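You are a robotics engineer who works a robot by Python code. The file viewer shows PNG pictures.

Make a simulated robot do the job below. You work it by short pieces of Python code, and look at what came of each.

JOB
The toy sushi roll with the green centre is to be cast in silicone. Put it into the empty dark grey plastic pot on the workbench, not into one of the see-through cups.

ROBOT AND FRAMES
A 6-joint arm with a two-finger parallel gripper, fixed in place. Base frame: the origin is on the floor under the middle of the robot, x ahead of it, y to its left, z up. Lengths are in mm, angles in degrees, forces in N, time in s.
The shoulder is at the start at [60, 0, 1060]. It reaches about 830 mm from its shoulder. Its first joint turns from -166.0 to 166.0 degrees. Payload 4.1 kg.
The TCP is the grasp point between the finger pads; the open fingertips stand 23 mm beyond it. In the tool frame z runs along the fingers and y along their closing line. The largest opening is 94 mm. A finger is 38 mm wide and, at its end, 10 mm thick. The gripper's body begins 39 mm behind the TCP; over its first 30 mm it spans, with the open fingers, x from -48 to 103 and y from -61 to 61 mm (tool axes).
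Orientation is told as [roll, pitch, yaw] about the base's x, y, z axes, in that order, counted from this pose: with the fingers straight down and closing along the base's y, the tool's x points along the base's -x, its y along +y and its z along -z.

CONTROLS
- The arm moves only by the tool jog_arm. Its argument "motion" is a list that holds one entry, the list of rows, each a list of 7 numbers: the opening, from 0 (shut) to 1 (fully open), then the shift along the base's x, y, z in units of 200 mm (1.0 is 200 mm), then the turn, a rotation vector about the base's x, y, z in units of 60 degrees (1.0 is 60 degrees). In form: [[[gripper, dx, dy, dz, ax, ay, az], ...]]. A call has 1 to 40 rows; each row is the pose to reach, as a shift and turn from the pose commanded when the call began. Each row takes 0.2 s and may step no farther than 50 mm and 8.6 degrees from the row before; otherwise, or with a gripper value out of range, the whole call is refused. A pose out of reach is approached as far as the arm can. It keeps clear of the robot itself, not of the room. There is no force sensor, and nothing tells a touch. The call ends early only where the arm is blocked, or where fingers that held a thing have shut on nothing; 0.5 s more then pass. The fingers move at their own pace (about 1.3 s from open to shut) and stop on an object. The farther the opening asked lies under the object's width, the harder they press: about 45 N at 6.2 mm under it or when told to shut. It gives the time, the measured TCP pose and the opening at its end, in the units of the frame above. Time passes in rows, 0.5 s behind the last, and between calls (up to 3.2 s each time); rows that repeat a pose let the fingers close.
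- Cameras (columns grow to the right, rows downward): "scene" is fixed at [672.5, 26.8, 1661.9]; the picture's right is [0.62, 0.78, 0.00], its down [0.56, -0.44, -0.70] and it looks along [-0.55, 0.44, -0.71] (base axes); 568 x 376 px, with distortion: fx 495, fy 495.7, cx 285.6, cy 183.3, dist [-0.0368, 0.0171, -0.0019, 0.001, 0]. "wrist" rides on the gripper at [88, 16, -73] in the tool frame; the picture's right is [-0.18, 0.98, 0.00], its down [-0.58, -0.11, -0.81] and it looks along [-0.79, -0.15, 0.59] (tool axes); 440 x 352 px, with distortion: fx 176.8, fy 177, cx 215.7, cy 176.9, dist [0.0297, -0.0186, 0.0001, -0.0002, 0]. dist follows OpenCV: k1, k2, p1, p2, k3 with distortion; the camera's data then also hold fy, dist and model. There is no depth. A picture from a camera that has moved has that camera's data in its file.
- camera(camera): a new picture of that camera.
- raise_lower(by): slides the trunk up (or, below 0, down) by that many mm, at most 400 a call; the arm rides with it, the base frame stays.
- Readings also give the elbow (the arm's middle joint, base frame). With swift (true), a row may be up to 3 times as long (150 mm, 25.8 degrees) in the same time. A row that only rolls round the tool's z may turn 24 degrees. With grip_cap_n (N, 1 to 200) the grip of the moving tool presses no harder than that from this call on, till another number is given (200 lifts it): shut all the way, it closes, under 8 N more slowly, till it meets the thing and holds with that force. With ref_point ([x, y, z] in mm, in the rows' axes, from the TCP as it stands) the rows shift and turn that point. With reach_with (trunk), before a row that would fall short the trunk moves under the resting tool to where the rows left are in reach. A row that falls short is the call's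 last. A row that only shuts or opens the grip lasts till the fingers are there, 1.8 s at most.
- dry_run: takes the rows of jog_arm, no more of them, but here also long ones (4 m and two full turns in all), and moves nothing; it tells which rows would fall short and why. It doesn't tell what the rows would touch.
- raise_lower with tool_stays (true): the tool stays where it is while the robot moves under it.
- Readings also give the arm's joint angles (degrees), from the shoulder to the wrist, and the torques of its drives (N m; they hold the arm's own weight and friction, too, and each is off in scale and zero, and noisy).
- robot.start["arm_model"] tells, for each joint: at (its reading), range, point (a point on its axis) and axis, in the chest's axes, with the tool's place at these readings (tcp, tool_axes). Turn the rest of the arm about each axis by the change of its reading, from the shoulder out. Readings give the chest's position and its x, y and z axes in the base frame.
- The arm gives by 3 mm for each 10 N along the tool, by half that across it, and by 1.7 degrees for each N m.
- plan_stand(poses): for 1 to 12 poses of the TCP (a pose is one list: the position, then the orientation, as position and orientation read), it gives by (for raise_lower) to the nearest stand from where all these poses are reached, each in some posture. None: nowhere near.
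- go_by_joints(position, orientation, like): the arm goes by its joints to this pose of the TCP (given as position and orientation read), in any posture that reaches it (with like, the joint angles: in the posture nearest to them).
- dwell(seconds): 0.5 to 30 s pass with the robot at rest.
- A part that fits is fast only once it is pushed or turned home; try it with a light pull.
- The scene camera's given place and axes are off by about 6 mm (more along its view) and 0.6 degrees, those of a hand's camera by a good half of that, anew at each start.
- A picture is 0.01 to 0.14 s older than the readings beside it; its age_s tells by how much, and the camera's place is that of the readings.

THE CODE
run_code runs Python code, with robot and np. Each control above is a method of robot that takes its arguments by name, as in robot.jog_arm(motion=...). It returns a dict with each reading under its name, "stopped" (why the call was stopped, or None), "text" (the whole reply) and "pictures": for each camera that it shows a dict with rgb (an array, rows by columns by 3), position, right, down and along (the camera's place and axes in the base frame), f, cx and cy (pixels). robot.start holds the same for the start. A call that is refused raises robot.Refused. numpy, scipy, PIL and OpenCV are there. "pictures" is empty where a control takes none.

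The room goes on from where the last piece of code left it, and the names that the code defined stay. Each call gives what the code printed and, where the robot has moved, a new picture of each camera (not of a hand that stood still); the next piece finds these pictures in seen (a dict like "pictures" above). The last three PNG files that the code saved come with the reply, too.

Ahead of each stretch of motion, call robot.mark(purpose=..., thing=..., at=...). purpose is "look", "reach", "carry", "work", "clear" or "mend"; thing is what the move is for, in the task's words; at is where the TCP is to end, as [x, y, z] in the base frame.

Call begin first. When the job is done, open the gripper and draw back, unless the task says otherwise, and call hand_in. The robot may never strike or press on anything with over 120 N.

Request:
begin()

```text
The code runs in /workdir/runs/start0.
time_s: 0.0
position: [303.0, 248.3, 1283.2]
orientation: [0.0, 0.1, 0.1]
gripper_width: 94.1
joint angles: [-45.4, -3.0, 0.0, 84.2, 0.0, 98.7, 45.4]
joint torques: [0.2, -7.93, -0.15, -6.25, -0.03, -0.01, 0.1]
elbow: [70.7, 12.2, 1372.0]
trunk travel left (down, up): [-490.0, 100.0]
chest position: [1.8, 0.9, 1059.2]
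chest axes: [[1.0, 0.0004, 0.0], [-0.0004, 1.0, -0.0001], [0.0, 0.0001, 1.0]]
at 0 s; pictures: scene, wrist
```

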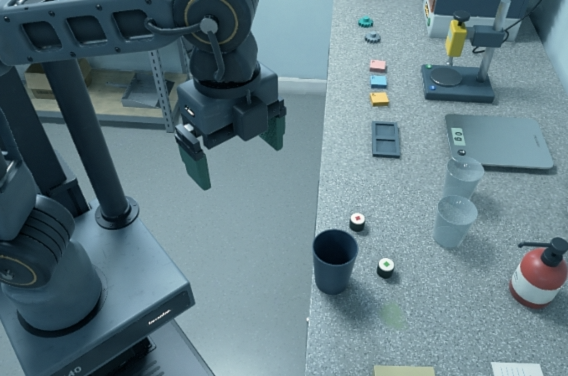

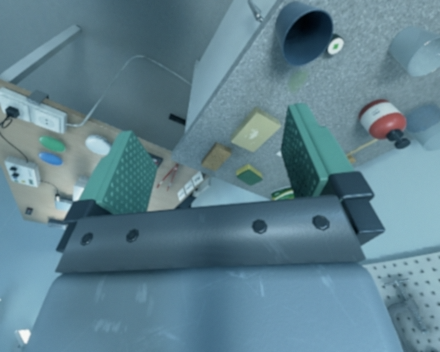

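```python
from PIL import Image
import cv2
S=robot.start
print({k:v for k,v in S.items() if k!='pictures'})
for k,p in S['pictures'].items():
    print(k,{a:b for a,b in p.items() if a!='rgb'})
sc=S['pictures']['scene']; wr=S['pictures']['wrist']
Image.fromarray(sc['rgb']).resize((1704,1128),Image.LANCZOS).save('scene.png')
Image.fromarray(sc['rgb'][190:320,290:430]).resize((1120,1040),Image.BICUBIC).save('scene_c.png')
Image.fromarray(wr['rgb'][0:110,260:380]).resize((1200,1100),Image.BICUBIC).save('wr_c.png')
```

```text
{'stopped': None, 'text': 'time_s: 0.0\nposition: [303.0, 248.3, 1283.2]\norientation: [0.0, 0.1, 0.1]\ngripper_width: 94.1\njoint angles: [-45.4, -3.0, 0.0, 84.2, 0.0, 98.7, 45.4]\njoint torques: [0.2, -7.93, -0.15, -6.25, -0.03, -0.01, 0.1]\nelbow: [70.7, 12.2, 1372.0]\ntrunk travel left (down, up): [-490.0, 100.0]\nchest position: [1.8, 0.9, 1059.2]\nchest axes: [[1.0, 0.0004, 0.0], [-0.0004, 1.0, -0.0001], [0.0, 0.0001, 1.0]]', 'time_s': 0.0, 'position': [303.0, 248.3, 1283.2], 'orientation': [0.0, 0.1, 0.1], 'gripper_width': 94.1, 'joint angles': [-45.4, -3.0, 0.0, 84.2, 0.0, 98.7, 45.4], 'joint torques': [0.2, -7.93, -0.15, -6.25, -0.03, -0.01, 0.1], 'elbow': [70.7, 12.2, 1372.0], 'trunk travel left (down, up)': [-490.0, 100.0], 'chest position': [1.8, 0.9, 1059.2], 'chest axes': [[1.0, 0.0004, 0.0], [-0.0004, 1.0, -0.0001], [0.0, 0.0001, 1.0]], 'arm_model': {'at': [-45.4, -2.98, 0.0, 84.24, 0.0, 98.73, 45.38], 'range': [[-164.0, 164.0], [-84.0, 118.0], [0.0, 0.0], [2.0, 147.0], [-164.0, 164.0], [-115.0, 115.0], [-172.0, 172.0]], 'point': [[60.0, -0.1, -160.8], [60.0, -0.1, 0.1], [56.6, -3.6, 93.6], [74.1, 14.1, 313.7], [145.0, 86.0, 365.9], [304.0, 247.2, 400.7], [304.0, 247.2, 330.7]], 'axis': [[0.0, 0.0001, -1.0], [-0.7121, 0.7021, 0.0001], [0.0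, 0.0, 0.0], [-0.7121, 0.7021, 0.0001], [0.694, 0.7038, 0.152], [-0.7121, 0.7021, 0.0001], [0.0, 0.0001, -1.0]], 'slides': [False, False, False, False, False, False, False], 'tcp': [304.0, 247.2, 223.7], 'tool_axes': [[-1.0, -0.0004, 0.0], [-0.0004, 1.0, 0.0001], [0.0, 0.0001, -1.0]]}}
scene {'position': array([ 672.5,   26.8, 1661.9]), 'right': array([0.6219, 0.7831, 0.    ]), 'down': array([ 0.5562, -0.4417, -0.704 ]), 'along': array([-0.5513,  0.4378, -0.7102]), 'f': 495.0, 'cx': 285.6, 'cy': 183.3, 'fy': 495.7, 'dist': array([-0.0368,  0.0171, -0.0019,  0.001 ,  0.    ]), 'model': 'radial', 'age_s': 0.043}
wrist {'position': array([ 215.4,  262.2, 1355.8]), 'right': array([1.831e-01, 9.830e-01, 2.000e-04]), 'down': array([ 0.5823, -0.1087,  0.8057]), 'along': array([ 0.7921, -0.1475, -0.5923]), 'f': 176.8, 'cx': 215.7, 'cy': 176.9, 'fy': 177.0, 'dist': array([ 0.0297, -0.0186,  0.0001, -0.0002,  0.    ]), 'model': 'radial', 'age_s': 0.045}
at 0 s; pictures: scene.png, scene_c.png, wr_c.png
```

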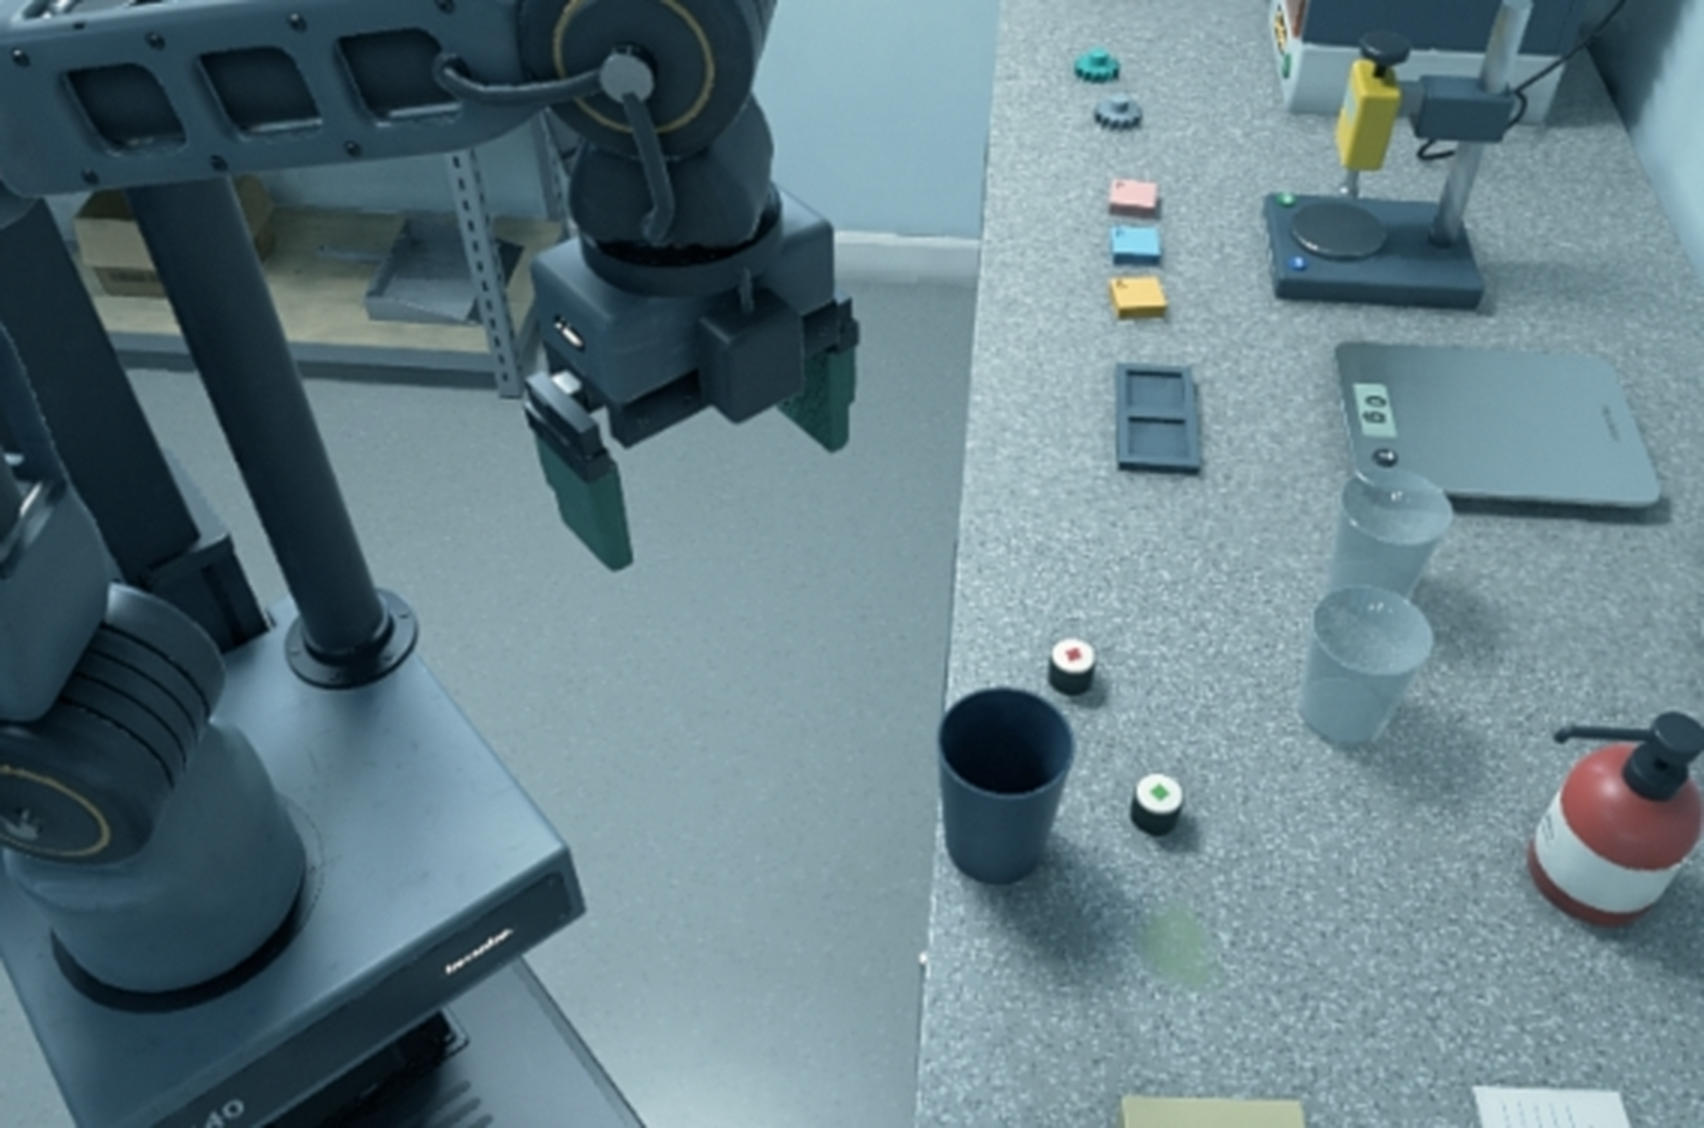

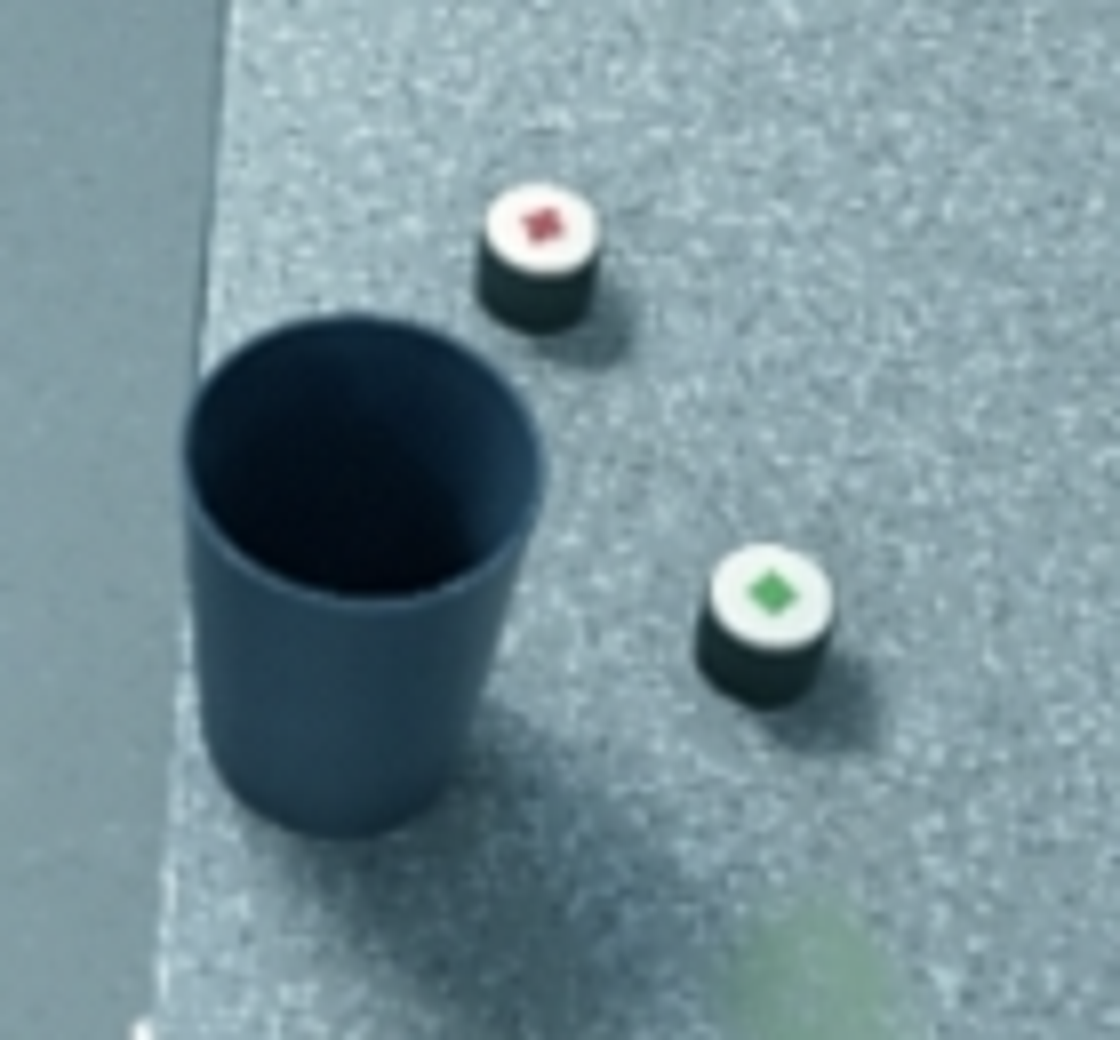

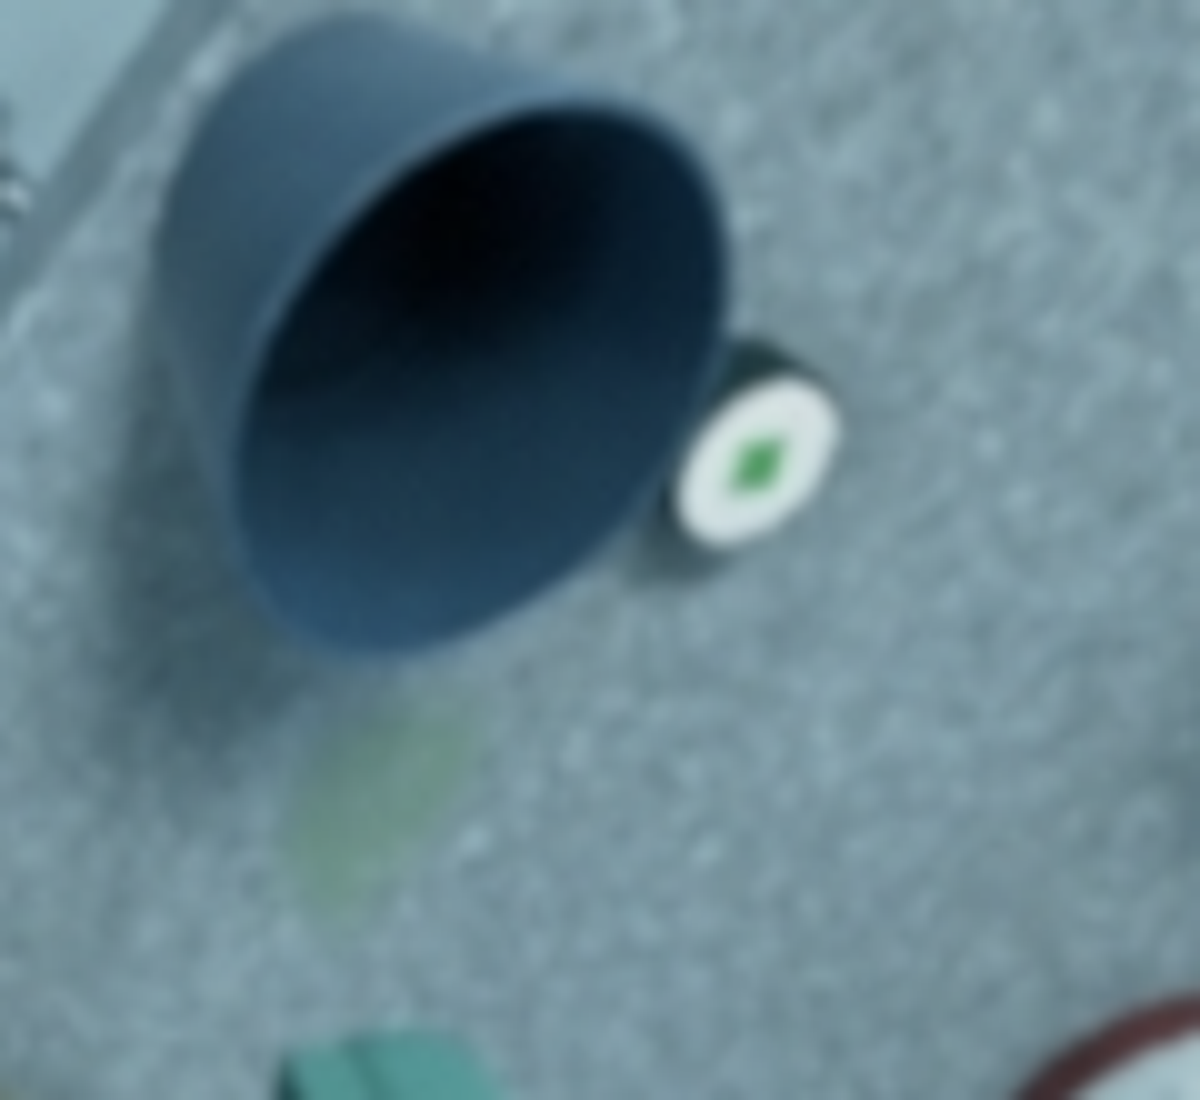

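```python
from scipy.optimize import least_squares
def Kmat(c): return np.array([[c['f'],0,c['cx']],[0,c['fy'],c['cy']],[0,0,1.]])
def Rm(c): return np.array([c['right'],c['down'],c['along']])
def ray(c,uv):
    n=cv2.undistortPoints(np.array([[uv]],float),Kmat(c),np.array(c['dist'],float))[0,0]
    d=Rm(c).T@np.array([n[0],n[1],1]); return d/np.linalg.norm(d)
def proj(c,P):
    P=np.atleast_2d(P).astype(float)
    q=(P-c['position'])@Rm(c).T
    return cv2.projectPoints(q,np.zeros(3),np.zeros(3),Kmat(c),np.array(c['dist'],float))[0][:,0]
def tri(obs):
    A=np.zeros((3,3));b=np.zeros(3)
    for c,uv in obs:
        d=ray(c,uv);M=np.eye(3)-np.outer(d,d);A+=M;b+=M@c['position']
    P=np.linalg.solve(A,b)
    return P,[np.linalg.norm(np.cross(P-c['position'],ray(c,uv))) for c,uv in obs]
def onz(c,uv,z):
    d=ray(c,uv);return c['position']+d*(z-c['position'][2])/d[2]
s=lambda x,y:(290+x/8-.5,190+y/8-.5)
w=lambda x,y:(260+x/10-.5,y/10-.5)
G,e=tri([(sc,s(772,593)),(wr,w(757,465))]);print(G,e)
def fitcircle(obs,x0):
    def res(x):
        r=[]
        for c,pts in obs:
            for p in pts:
                r.append(np.linalg.norm(onz(c,p,x[2])[:2]-x[:2])-x[3])
        return r
    o=least_squares(res,x0);return o.x,np.round(o.fun,1)
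rs=[s(*p) for p in [(185,455),(215,375),(280,328),(355,313),(440,333),(510,385),(543,465),(520,535),(460,585),(375,603),(290,585),(220,535)]]
rw=[w(*p) for p in [(580,100),(680,135),(727,260),(700,400),(620,530),(500,620),(380,660),(280,620),(235,490),(270,330),(370,200),(470,130)]]
print(fitcircle([(sc,rs),(wr,rw)],[G[0]-50,G[1]-50,G[2]+90,40]))
gs=[s(*p) for p in [(710,595),(772,543),(833,598),(772,648)]]
gw=[w(*p) for p in [(795,377),(840,425),(800,505),(720,548),(678,500),(715,420)]]
print(fitcircle([(sc,gs),(wr,gw)],[*G,15]))
for dz in [0,-15,-20,-25,-30]:
    z=G[2]+dz
    print(dz,onz(sc,s(762,708),z),onz(sc,s(335,838),z),onz(sc,s(542,226),z), onz(wr,w(340,14),z))
print(tri([(sc,(1180/3-.5,945/3-.5)),(wr,w(370,800))]))
```

```text
[384.81002511 471.26486374 951.60806128] [np.float64(6.721535467360064), np.float64(6.721535467360011)]
(array([ 337.277234  ,  387.78555832, 1024.11390643,   35.77803061]), array([-5. , -3. ,  0.6,  3.8,  5.2,  5.9,  5.5,  3.4,  1.3, -1.4, -4. ,
       -5.6, -0.1, -2.3, -5.7, -7. , -6.1, -4.2,  0.5,  3.5,  4.8,  5.2,
        3.1,  1.5]))
(array([383.66669386, 469.55401083, 950.13981092,  14.8403816 ]), array([-6.9,  7.5,  7.2, -4.6, -0.2, -5.2, -5. ,  0.3,  3.6,  3.3]))
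0 [403.80727539 455.70152916 951.60806128] [370.83727421 363.1624134  951.60806128] [277.22251629 513.75450374 951.60806128] [302.31468434 375.48795635 951.60806128]
-15 [398.13300169 464.75910477 936.60806128] [364.46673747 370.26574081 936.60806128] [268.87501587 524.03804655 936.60806128] [305.54018227 379.69219494 936.60806128]
-20 [396.24157712 467.77829664 931.60806128] [362.34322523 372.63351662 931.60806128] [266.09251573 527.46589415 931.60806128] [306.61534825 381.0936078  931.60806128]
-25 [394.35015255 470.79748851 926.60806128] [360.21971298 375.00129242 926.60806128] [263.31001559 530.89374175 926.60806128] [307.69051423 382.49502067 926.60806128]
-30 [392.45872799 473.81668038 921.60806128] [358.09620074 377.36906823 921.60806128] [260.52751545 534.32158935 921.60806128] [308.76568021 383.89643353 921.60806128]
(array([451.87812857, 419.83462189, 925.42352677]), [np.float64(8.550381931596846), np.float64(8.550381931596824)])
at 0 s; pictures: none, as the robot has not moved
```

```python
def avg(cam,n=8):
    ps=[robot.camera(camera=cam)['pictures'][cam] for _ in range(n)]
    p=dict(ps[-1]);p['rgb']=np.mean([q['rgb'].astype(float) for q in ps],0);return p
sc=avg('scene');wr=avg('wrist')
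def crop(c,x0,y0,x1,y1,k,name,gam=1.0,pts=None):
    a=(np.clip(c['rgb'][y0:y1,x0:x1]/255.,0,1)**gam*255).astype(np.uint8)
    a=cv2.resize(a,None,fx=k,fy=k,interpolation=cv2.INTER_CUBIC)
    if pts is not None:
        for u,v in pts:
            cv2.circle(a,(int(round((u-x0+.5)*k)),int(round((v-y0+.5)*k))),2,(255,0,0),-1)
    Image.fromarray(a).save(name)
t=lambda x,y:(x/3-.5,y/3-.5)
for z in [925,1000,1015,1025]:
    print(z,[np.round(onz(sc,t(*p),z)) for p in [(1372,630),(1313,630),(1431,634),(1343,712),(1395,510)]])
tcp=np.array(S['position'])
P=[tcp+[x,y,-23] for x in(-19,19) for y in(-57,-47,47,57)]+[tcp+[x,y,z] for x in(48,0) for y in(-61,0,61) for z in (39,69)]
crop(sc,160,40,300,200,7,'g.png',0.6,proj(sc,P))
crop(wr,40,80,400,300,4,'gw.png',0.8,proj(wr,P))
```

```text
925 [array([371., 703., 925.]), array([346., 672., 925.]), array([398., 731., 925.]), array([404., 632., 925.]), array([309., 810., 925.])]
1000 [array([ 402.,  634., 1000.]), array([ 380.,  606., 1000.]), array([ 426.,  659., 1000.]), array([ 431.,  571., 1000.]), array([ 346.,  730., 1000.])]
1015 [array([ 408.,  620., 1015.]), array([ 386.,  593., 1015.]), array([ 432.,  645., 1015.]), array([ 436.,  558., 1015.]), array([ 353.,  714., 1015.])]
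1025 [array([ 412.,  611., 1025.]), array([ 391.,  585., 1025.]), array([ 435.,  635., 1025.]), array([ 440.,  550., 1025.]), array([ 358.,  704., 1025.])]
at 0 s; pictures: g.png, gw.png
```

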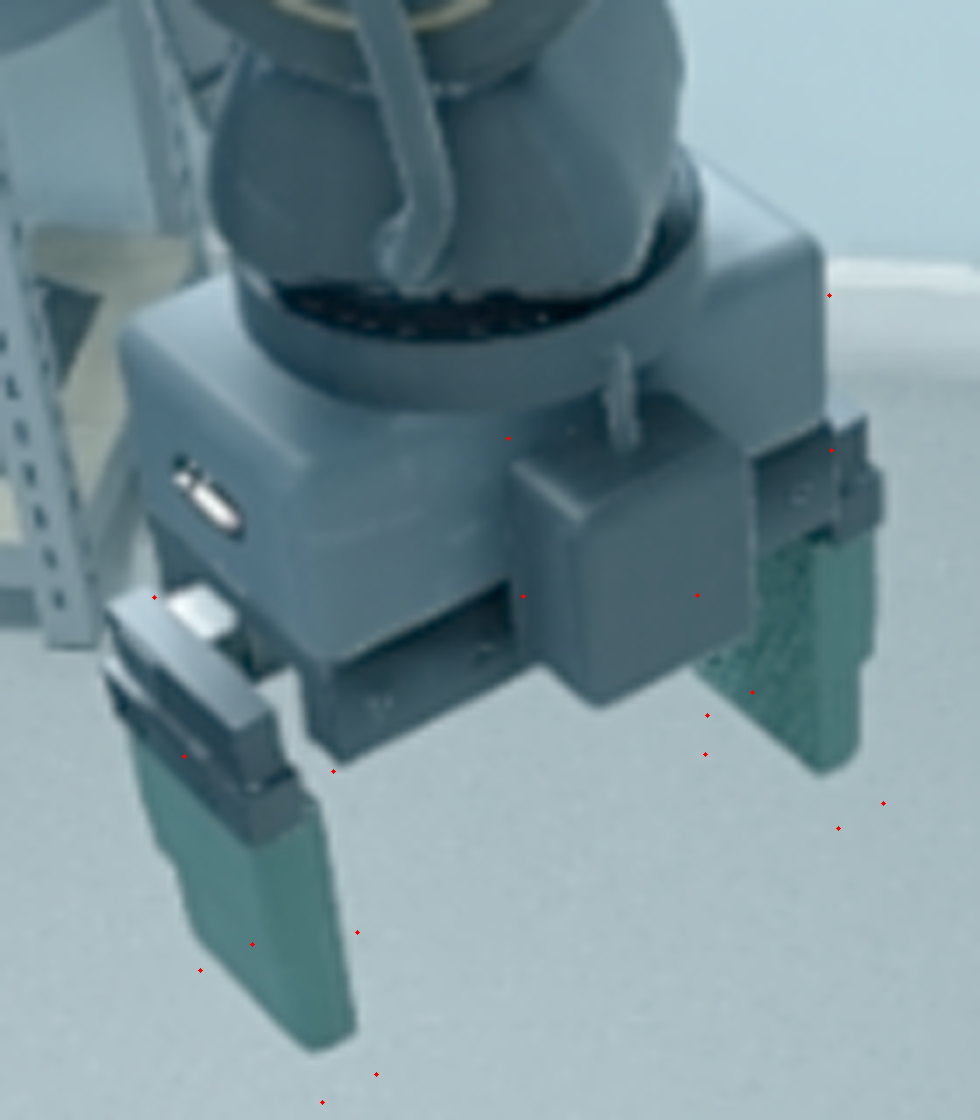

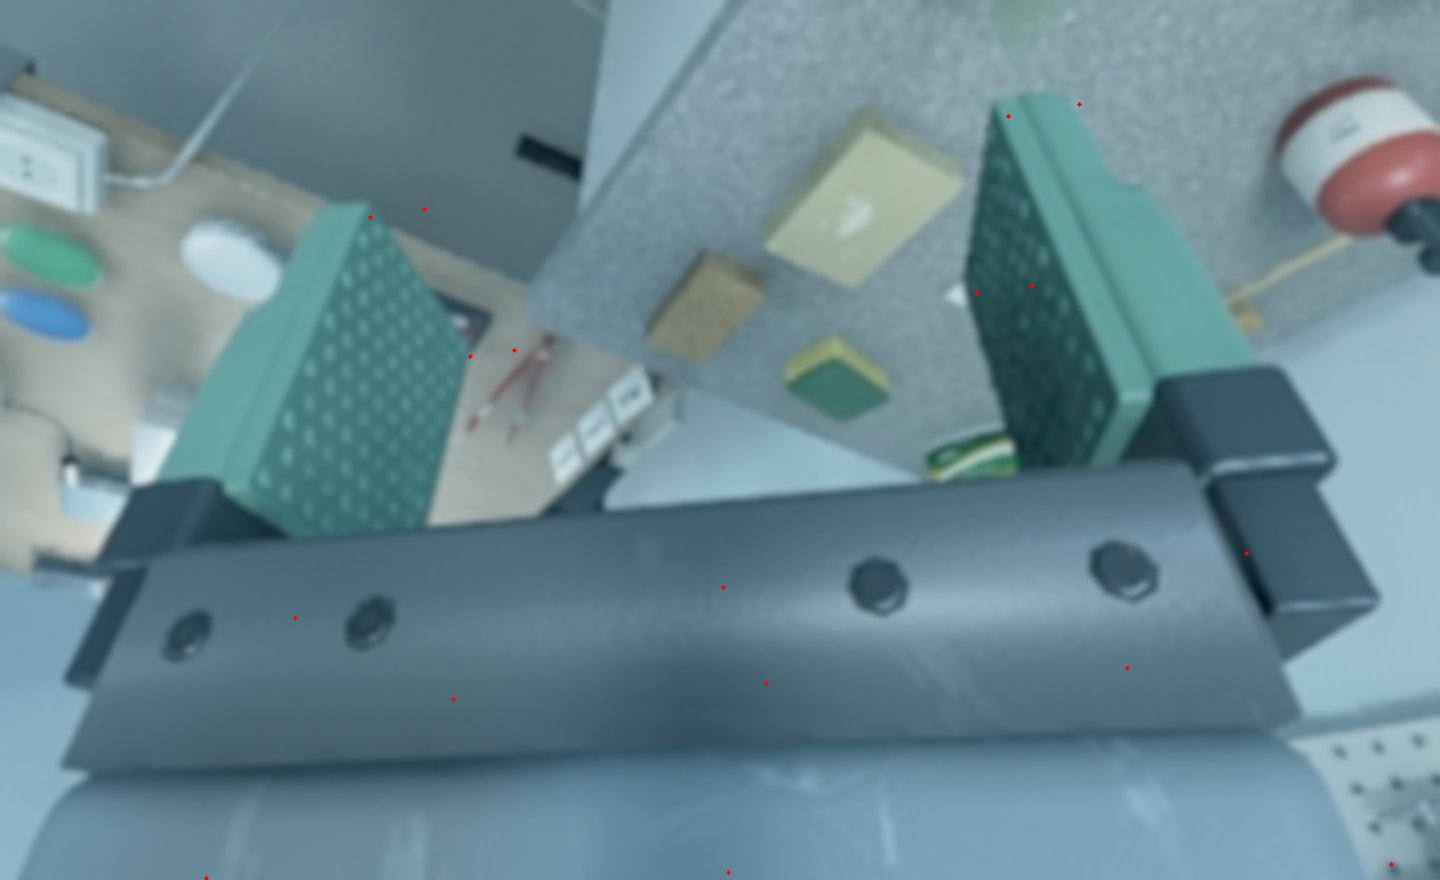

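```python
crop(wr,55,115,175,225,9,'wl.png',0.8)
crop(wr,270,90,390,210,9,'wrr.png',0.8)
crop(sc,165,90,295,200,9,'g.png',0.6)
from scipy.spatial.transform import Rotation as Rot
print(robot.dry_run(motion=[[[0.6,82/200,223/200,-203/200,0,0,-.5],[0.6,82/200,223/200,-320/200,0,0,-.5],[0.6,34/200,140/200,-220/200,0,0,-.5]]])['text'])
```

```text
every row is in reach
at 0 s; pictures: scene, wrist, wl.png, wrr.png, g.png
```

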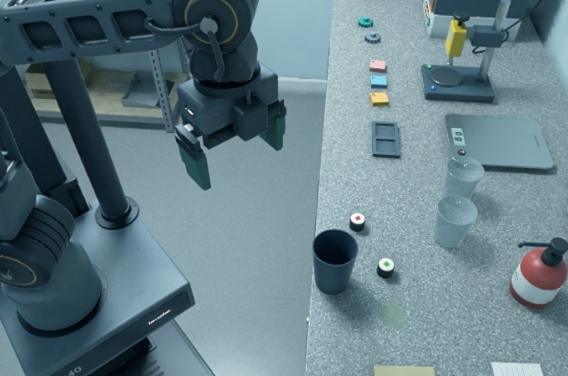

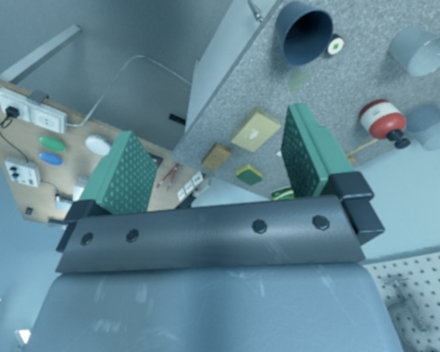

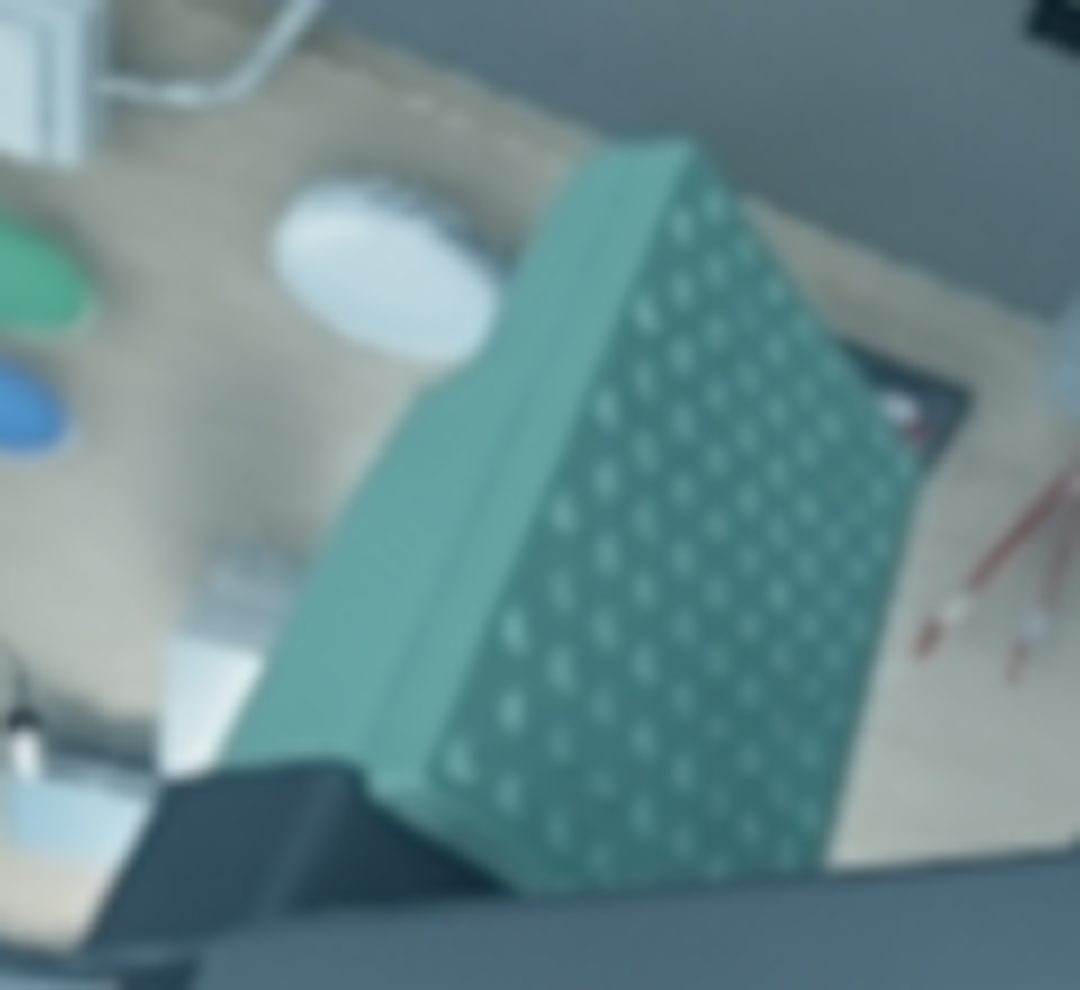

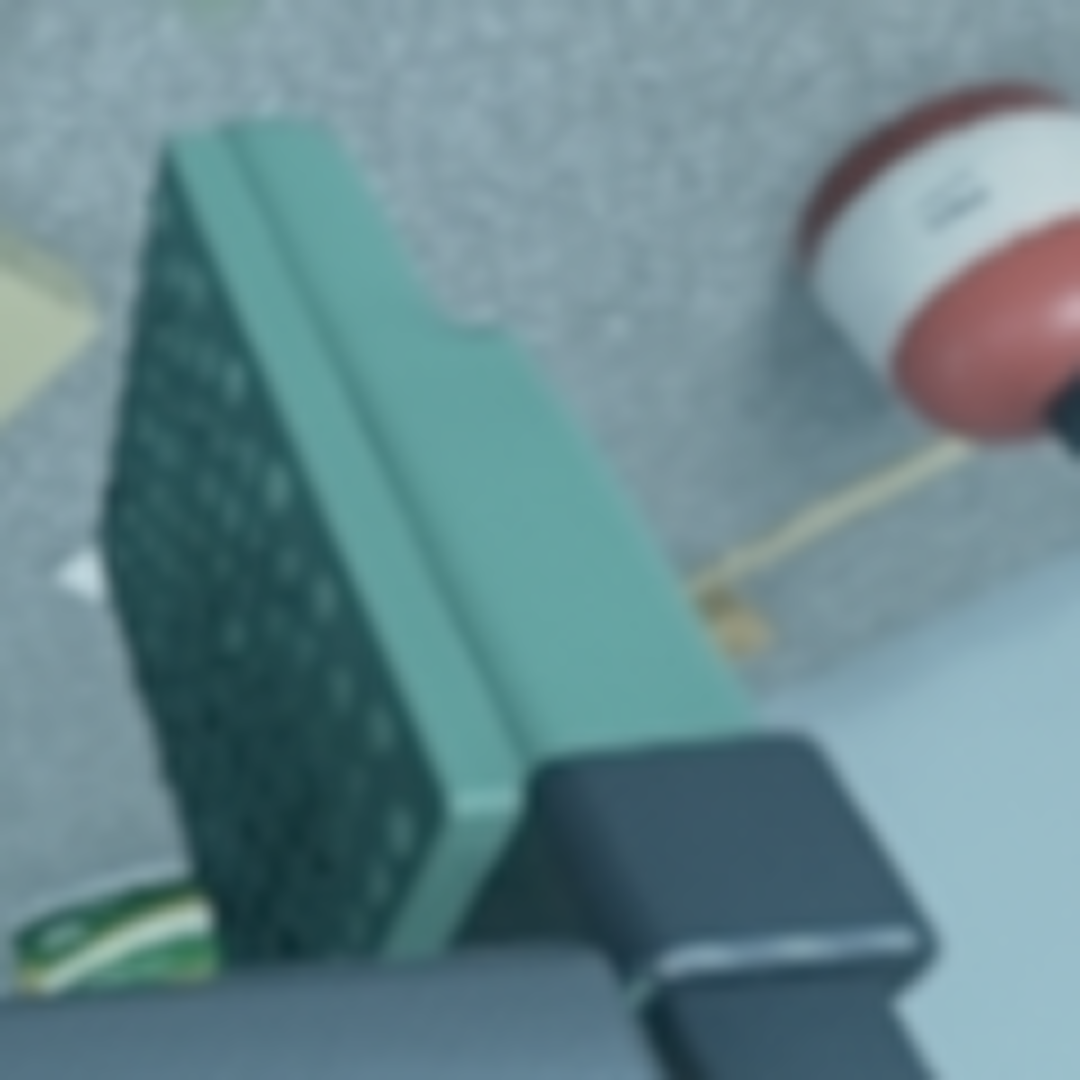

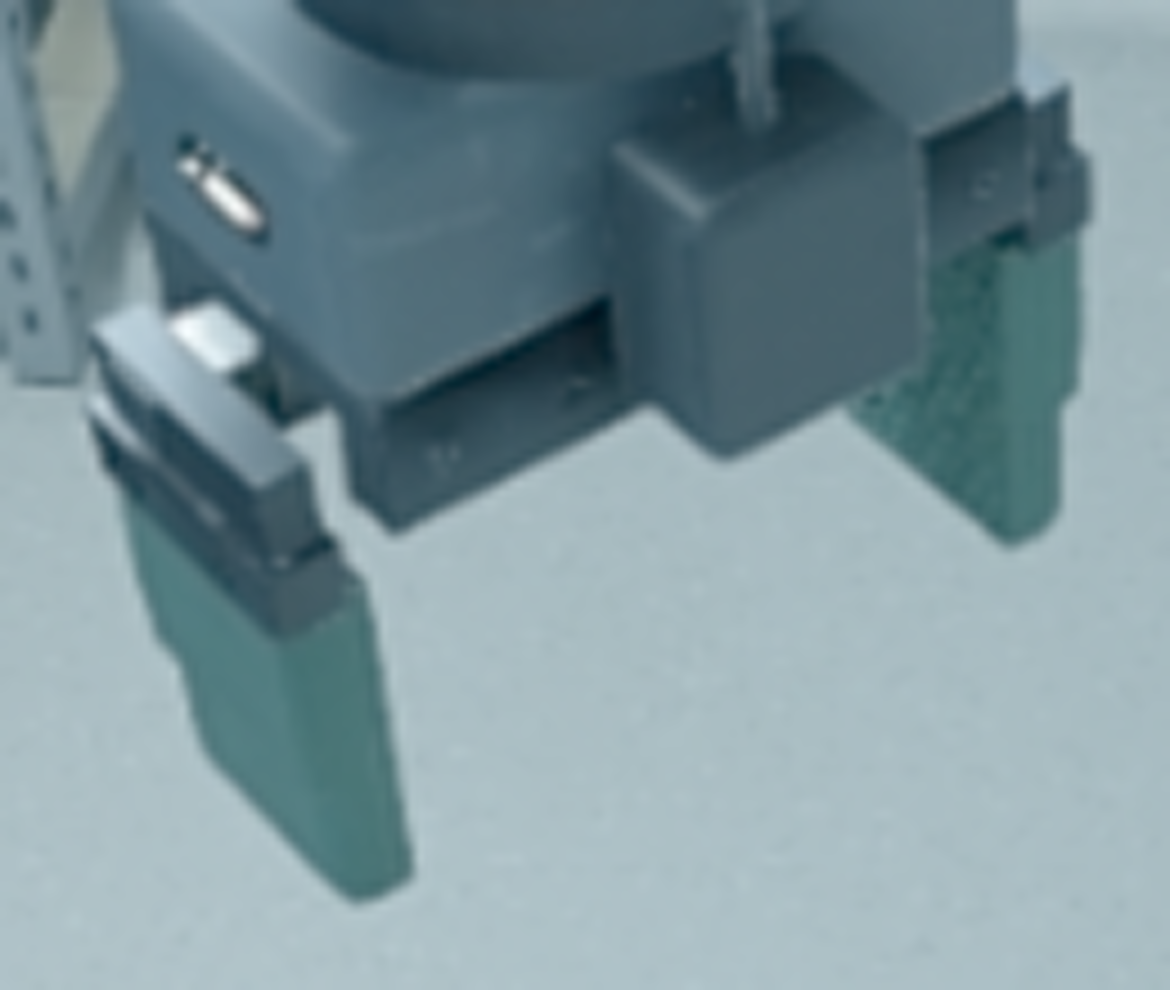

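```python
R0=np.diag([-1.,1,-1])
def toolR(o): return Rot.from_euler('xyz',o,degrees=True).as_matrix()@R0
def adj(c,p):
    R=Rm(c);R2=Rot.from_rotvec(np.radians(p[3:6])).as_matrix()@R
    d=dict(c);d['position']=c['position']+R.T@p[:3];d['right'],d['down'],d['along']=R2;return d
cp=lambda x0,y0,k:(lambda x,y:(x0+x/k-.5,y0+y/k-.5))
a=cp(55,115,9);b=cp(270,90,9);g=cp(165,90,9)
T0=(np.array(S['position']),toolR(S['orientation']))
def tw(T,p): return T[0]+T[1]@np.array(p,float)
known=[('w',wr,tw(T0,[19,-47,23]),a(695,135)),('w',wr,tw(T0,[-19,-47,23]),a(925,470)),('w',wr,tw(T0,[19,-47,-23]),a(420,790)),
('w',wr,tw(T0,[19,47,23]),b(167,133)),('w',wr,tw(T0,[-19,47,23]),b(98,540)),('w',wr,tw(T0,[19,47,-23]),b(450,803)),
('s',sc,tw(T0,[-19,-47,23]),g(416,880)),('s',sc,tw(T0,[-19,47,23]),g(1010,552)),('s',sc,tw(T0,[-19,-57,23]),g(350,910)),('s',sc,tw(T0,[19,-57,23]),g(202,752)),('s',sc,tw(T0,[-19,-47,-23]),g(366,582))]
points={'G':[('s',sc,s(772,593)),('w',wr,w(757,465))]}
circles={'rim':[('s',sc,rs),('w',wr,rw)],'top':[('s',sc,gs),('w',wr,gw)]}
init={'G':[385,471,951],'rim':[337,388,1024,36],'top':[385,471,951,15]}
def BA(verbose=True):
    names=list(points)+list(circles)
    x0=np.concatenate([np.zeros(12)]+[init[n] for n in names])
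    def un(x):
        i=12;o={}
        for n in names:
            o[n]=x[i:i+len(init[n])];i+=len(init[n])
        return o
    def res(x):
        P={'s':x[:6],'w':x[6:12]};o=un(x)
        r=list(x[:6]/[4,4,8,.45,.45,.45])+list(x[6:12]/[2.5,2.5,5,.3,.3,.3])
        for k,c,X,uv in known: r+=list((proj(adj(c,P[k]),X)[0]-uv)/1.0)
        for n,ob in points.items():
            for k,c,uv in ob: r+=list((proj(adj(c,P[k]),o[n])[0]-uv)/.4)
        for n,ob in circles.items():
            q=o[n]
            for k,c,pts in ob:
                cc=adj(c,P[k])
                for p in pts:
                    X=onz(cc,p,q[2]);dep=(X-cc['position'])@cc['along']
                    r.append((np.linalg.norm(X[:2]-q[:2])-q[3])/(dep/c['f'])/.8)
        return np.array(r)
    o=least_squares(res,x0,x_scale='jac');sd=np.sqrt(np.diag(np.linalg.inv(o.jac.T@o.jac)))
    if verbose:
        print('cams',np.round(o.x[:12],2));
        for n in names: print(n,np.round(un(o.x)[n],1),np.round(un(sd)[n],1))
        print(np.round(o.fun,1))
    return o.x[:6],o.x[6:12],un(o.x)
np.set_printoptions(suppress=True,linewidth=160)
ps,pw,O=BA()
```

```text
cams [ 2.6   2.37  5.09  0.6   0.09 -0.59  4.69 -4.34 10.44  0.9  -0.37 -0.34]
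G [393.8 467.9 950.3] [1.9 2.7 4.3]
rim [ 347.   386.2 1020.5   35.1] [1.3 1.7 3.  0.4]
top [393.8 468.  949.8  13.6] [1.9 2.8 4.5 0.5]
[ 0.7  0.6  0.6  1.3  0.2 -1.3  1.9 -1.7  2.1  3.  -1.2 -1.1 -2.7  2.4 -0.1  2.6  0.5 -3.5  1.5  1.2  0.9  4.  -0.2 -3.3  0.3 -0.8  0.6 -0.5  0.   0.  -1.3
 -1.2  0.8  1.9 -0.2  0.2  0.3  0.1  0.4  0.1  0.3  0.7  0.2  0.   0.3  0.1  0.4  0.4  0.2  0.2  0.   0.3 -0.3 -0.5 -0.3 -0.9  0.2  0.  -0.5 -0.1 -0.6 -0.6
 -0.3  0.1 -0.3  0.1  0.1  0.1 -0.   0.3 -0.   0.1]
at 0 s; pictures: none, as the robot has not moved
```

```python
cmd={'p':np.array(S['position'],float),'yaw':0.0,'g':1.0}
def go(ctrl,n,yaw=None,g=None,**kw):
    from math import comb
    P=np.array([cmd['p']]+[np.array(c,float) for c in ctrl]);m=len(P)-1
    yaw=cmd['yaw'] if yaw is None else yaw; g=cmd['g'] if g is None else g
    rows=[]
    for i in range(1,n+1):
        u=i/n;u=u*u*(3-2*u)
        p=sum(comb(m,k)*u**k*(1-u)**(m-k)*P[k] for k in range(m+1))
        rows.append([cmd['g']+(g-cmd['g'])*u,*((p-cmd['p'])/200),0,0,(yaw-cmd['yaw'])*u/60])
    r=robot.jog_arm(motion=[[list(map(float,x)) for x in rows]],**kw)
    cmd.update(p=P[-1],yaw=yaw,g=g);print(r['text'],r['stopped']);return r
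robot.mark(purpose='reach',thing='toy sushi roll with the green centre',at=[393,468,1050])
r1=go([[393,468,1200],[393,468,1050]],14,yaw=-30,g=52/94)
sc1=avg('scene');wr1=avg('wrist')
crop(wr1,0,0,440,352,3,'w1.png',0.8)
crop(sc1,290,130,490,320,6,'s1.png',0.7)
```

```text
time_s: 3.5
position: [394.9, 466.9, 1050.1]
orientation: [-0.2, 0.1, -30.0]
gripper_width: 51.3
joint angles: [-54.4, 42.8, 0.0, 59.5, -0.1, 77.9, 84.4]
joint torques: [0.02, -17.85, -0.29, -6.77, -0.04, 0.01, 0.06]
elbow: [199.4, 195.1, 1265.0]
joints allow a turn about the tool's z of: [80.0, -250.0]
trunk travel left (down, up): [-490.0, 100.0]
chest position: [1.9, 1.1, 1059.2]
chest axes: [[1.0, 0.0, -0.0001], [0.0, 1.0, -0.0002], [0.0001, 0.0002, 1.0]] None
at 3 s; pictures: scene, wrist, w1.png, s1.png
```

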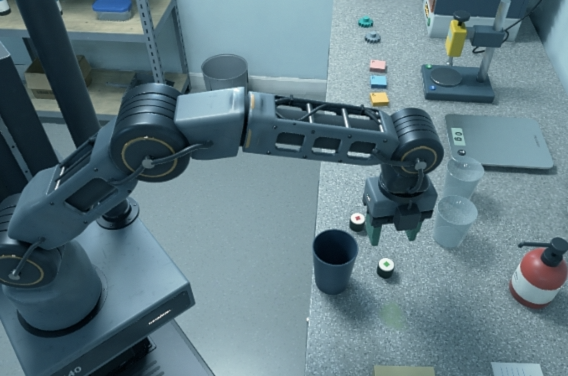

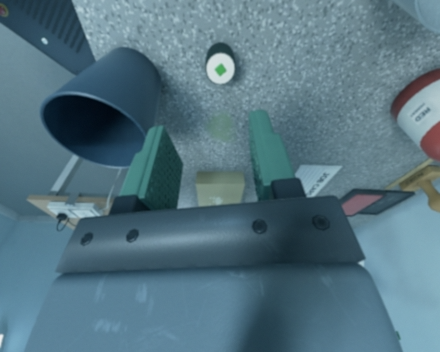

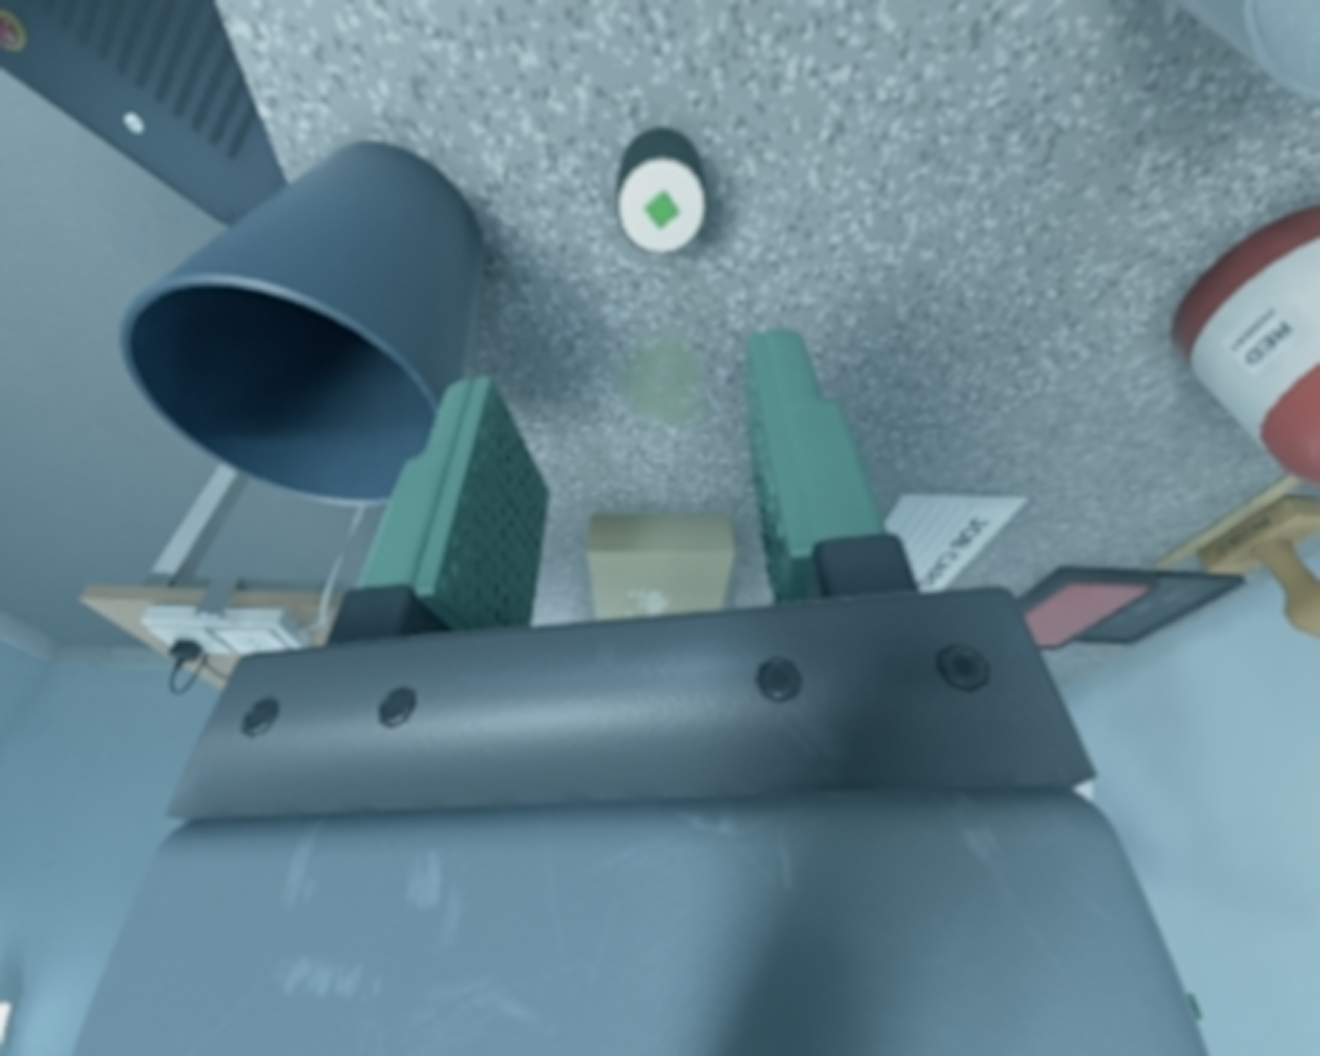

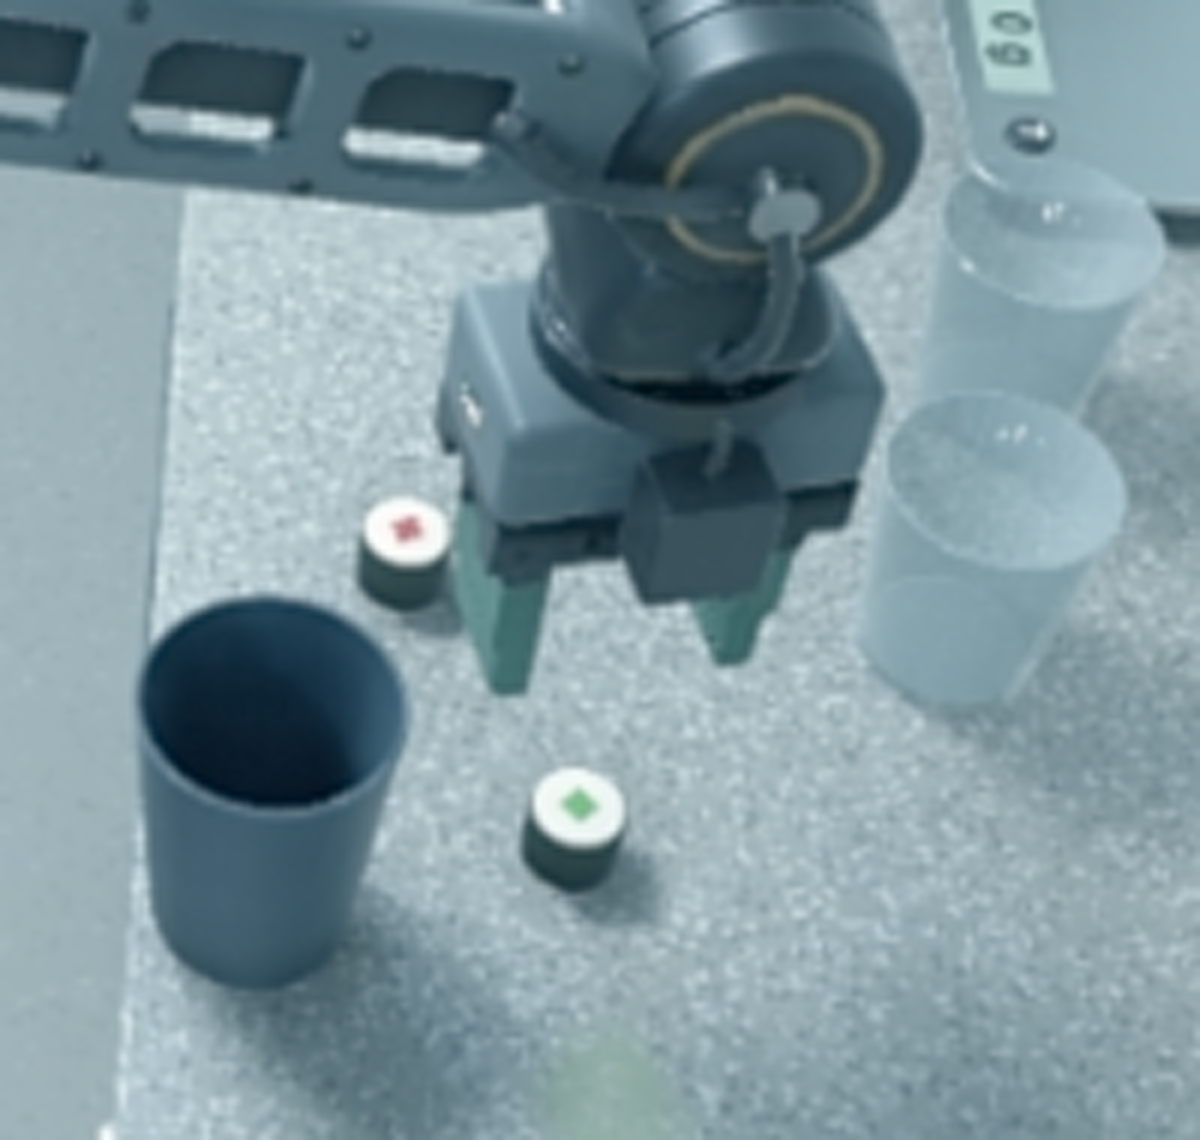

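```python
crop(wr1,30,35,190,215,7,'a.png',0.8)
crop(wr1,190,30,310,215,7,'b.png',0.8)
crop(sc1,355,170,445,290,10,'c.png',0.7)
```

```text
at 3 s; pictures: a.png, b.png, c.png
```

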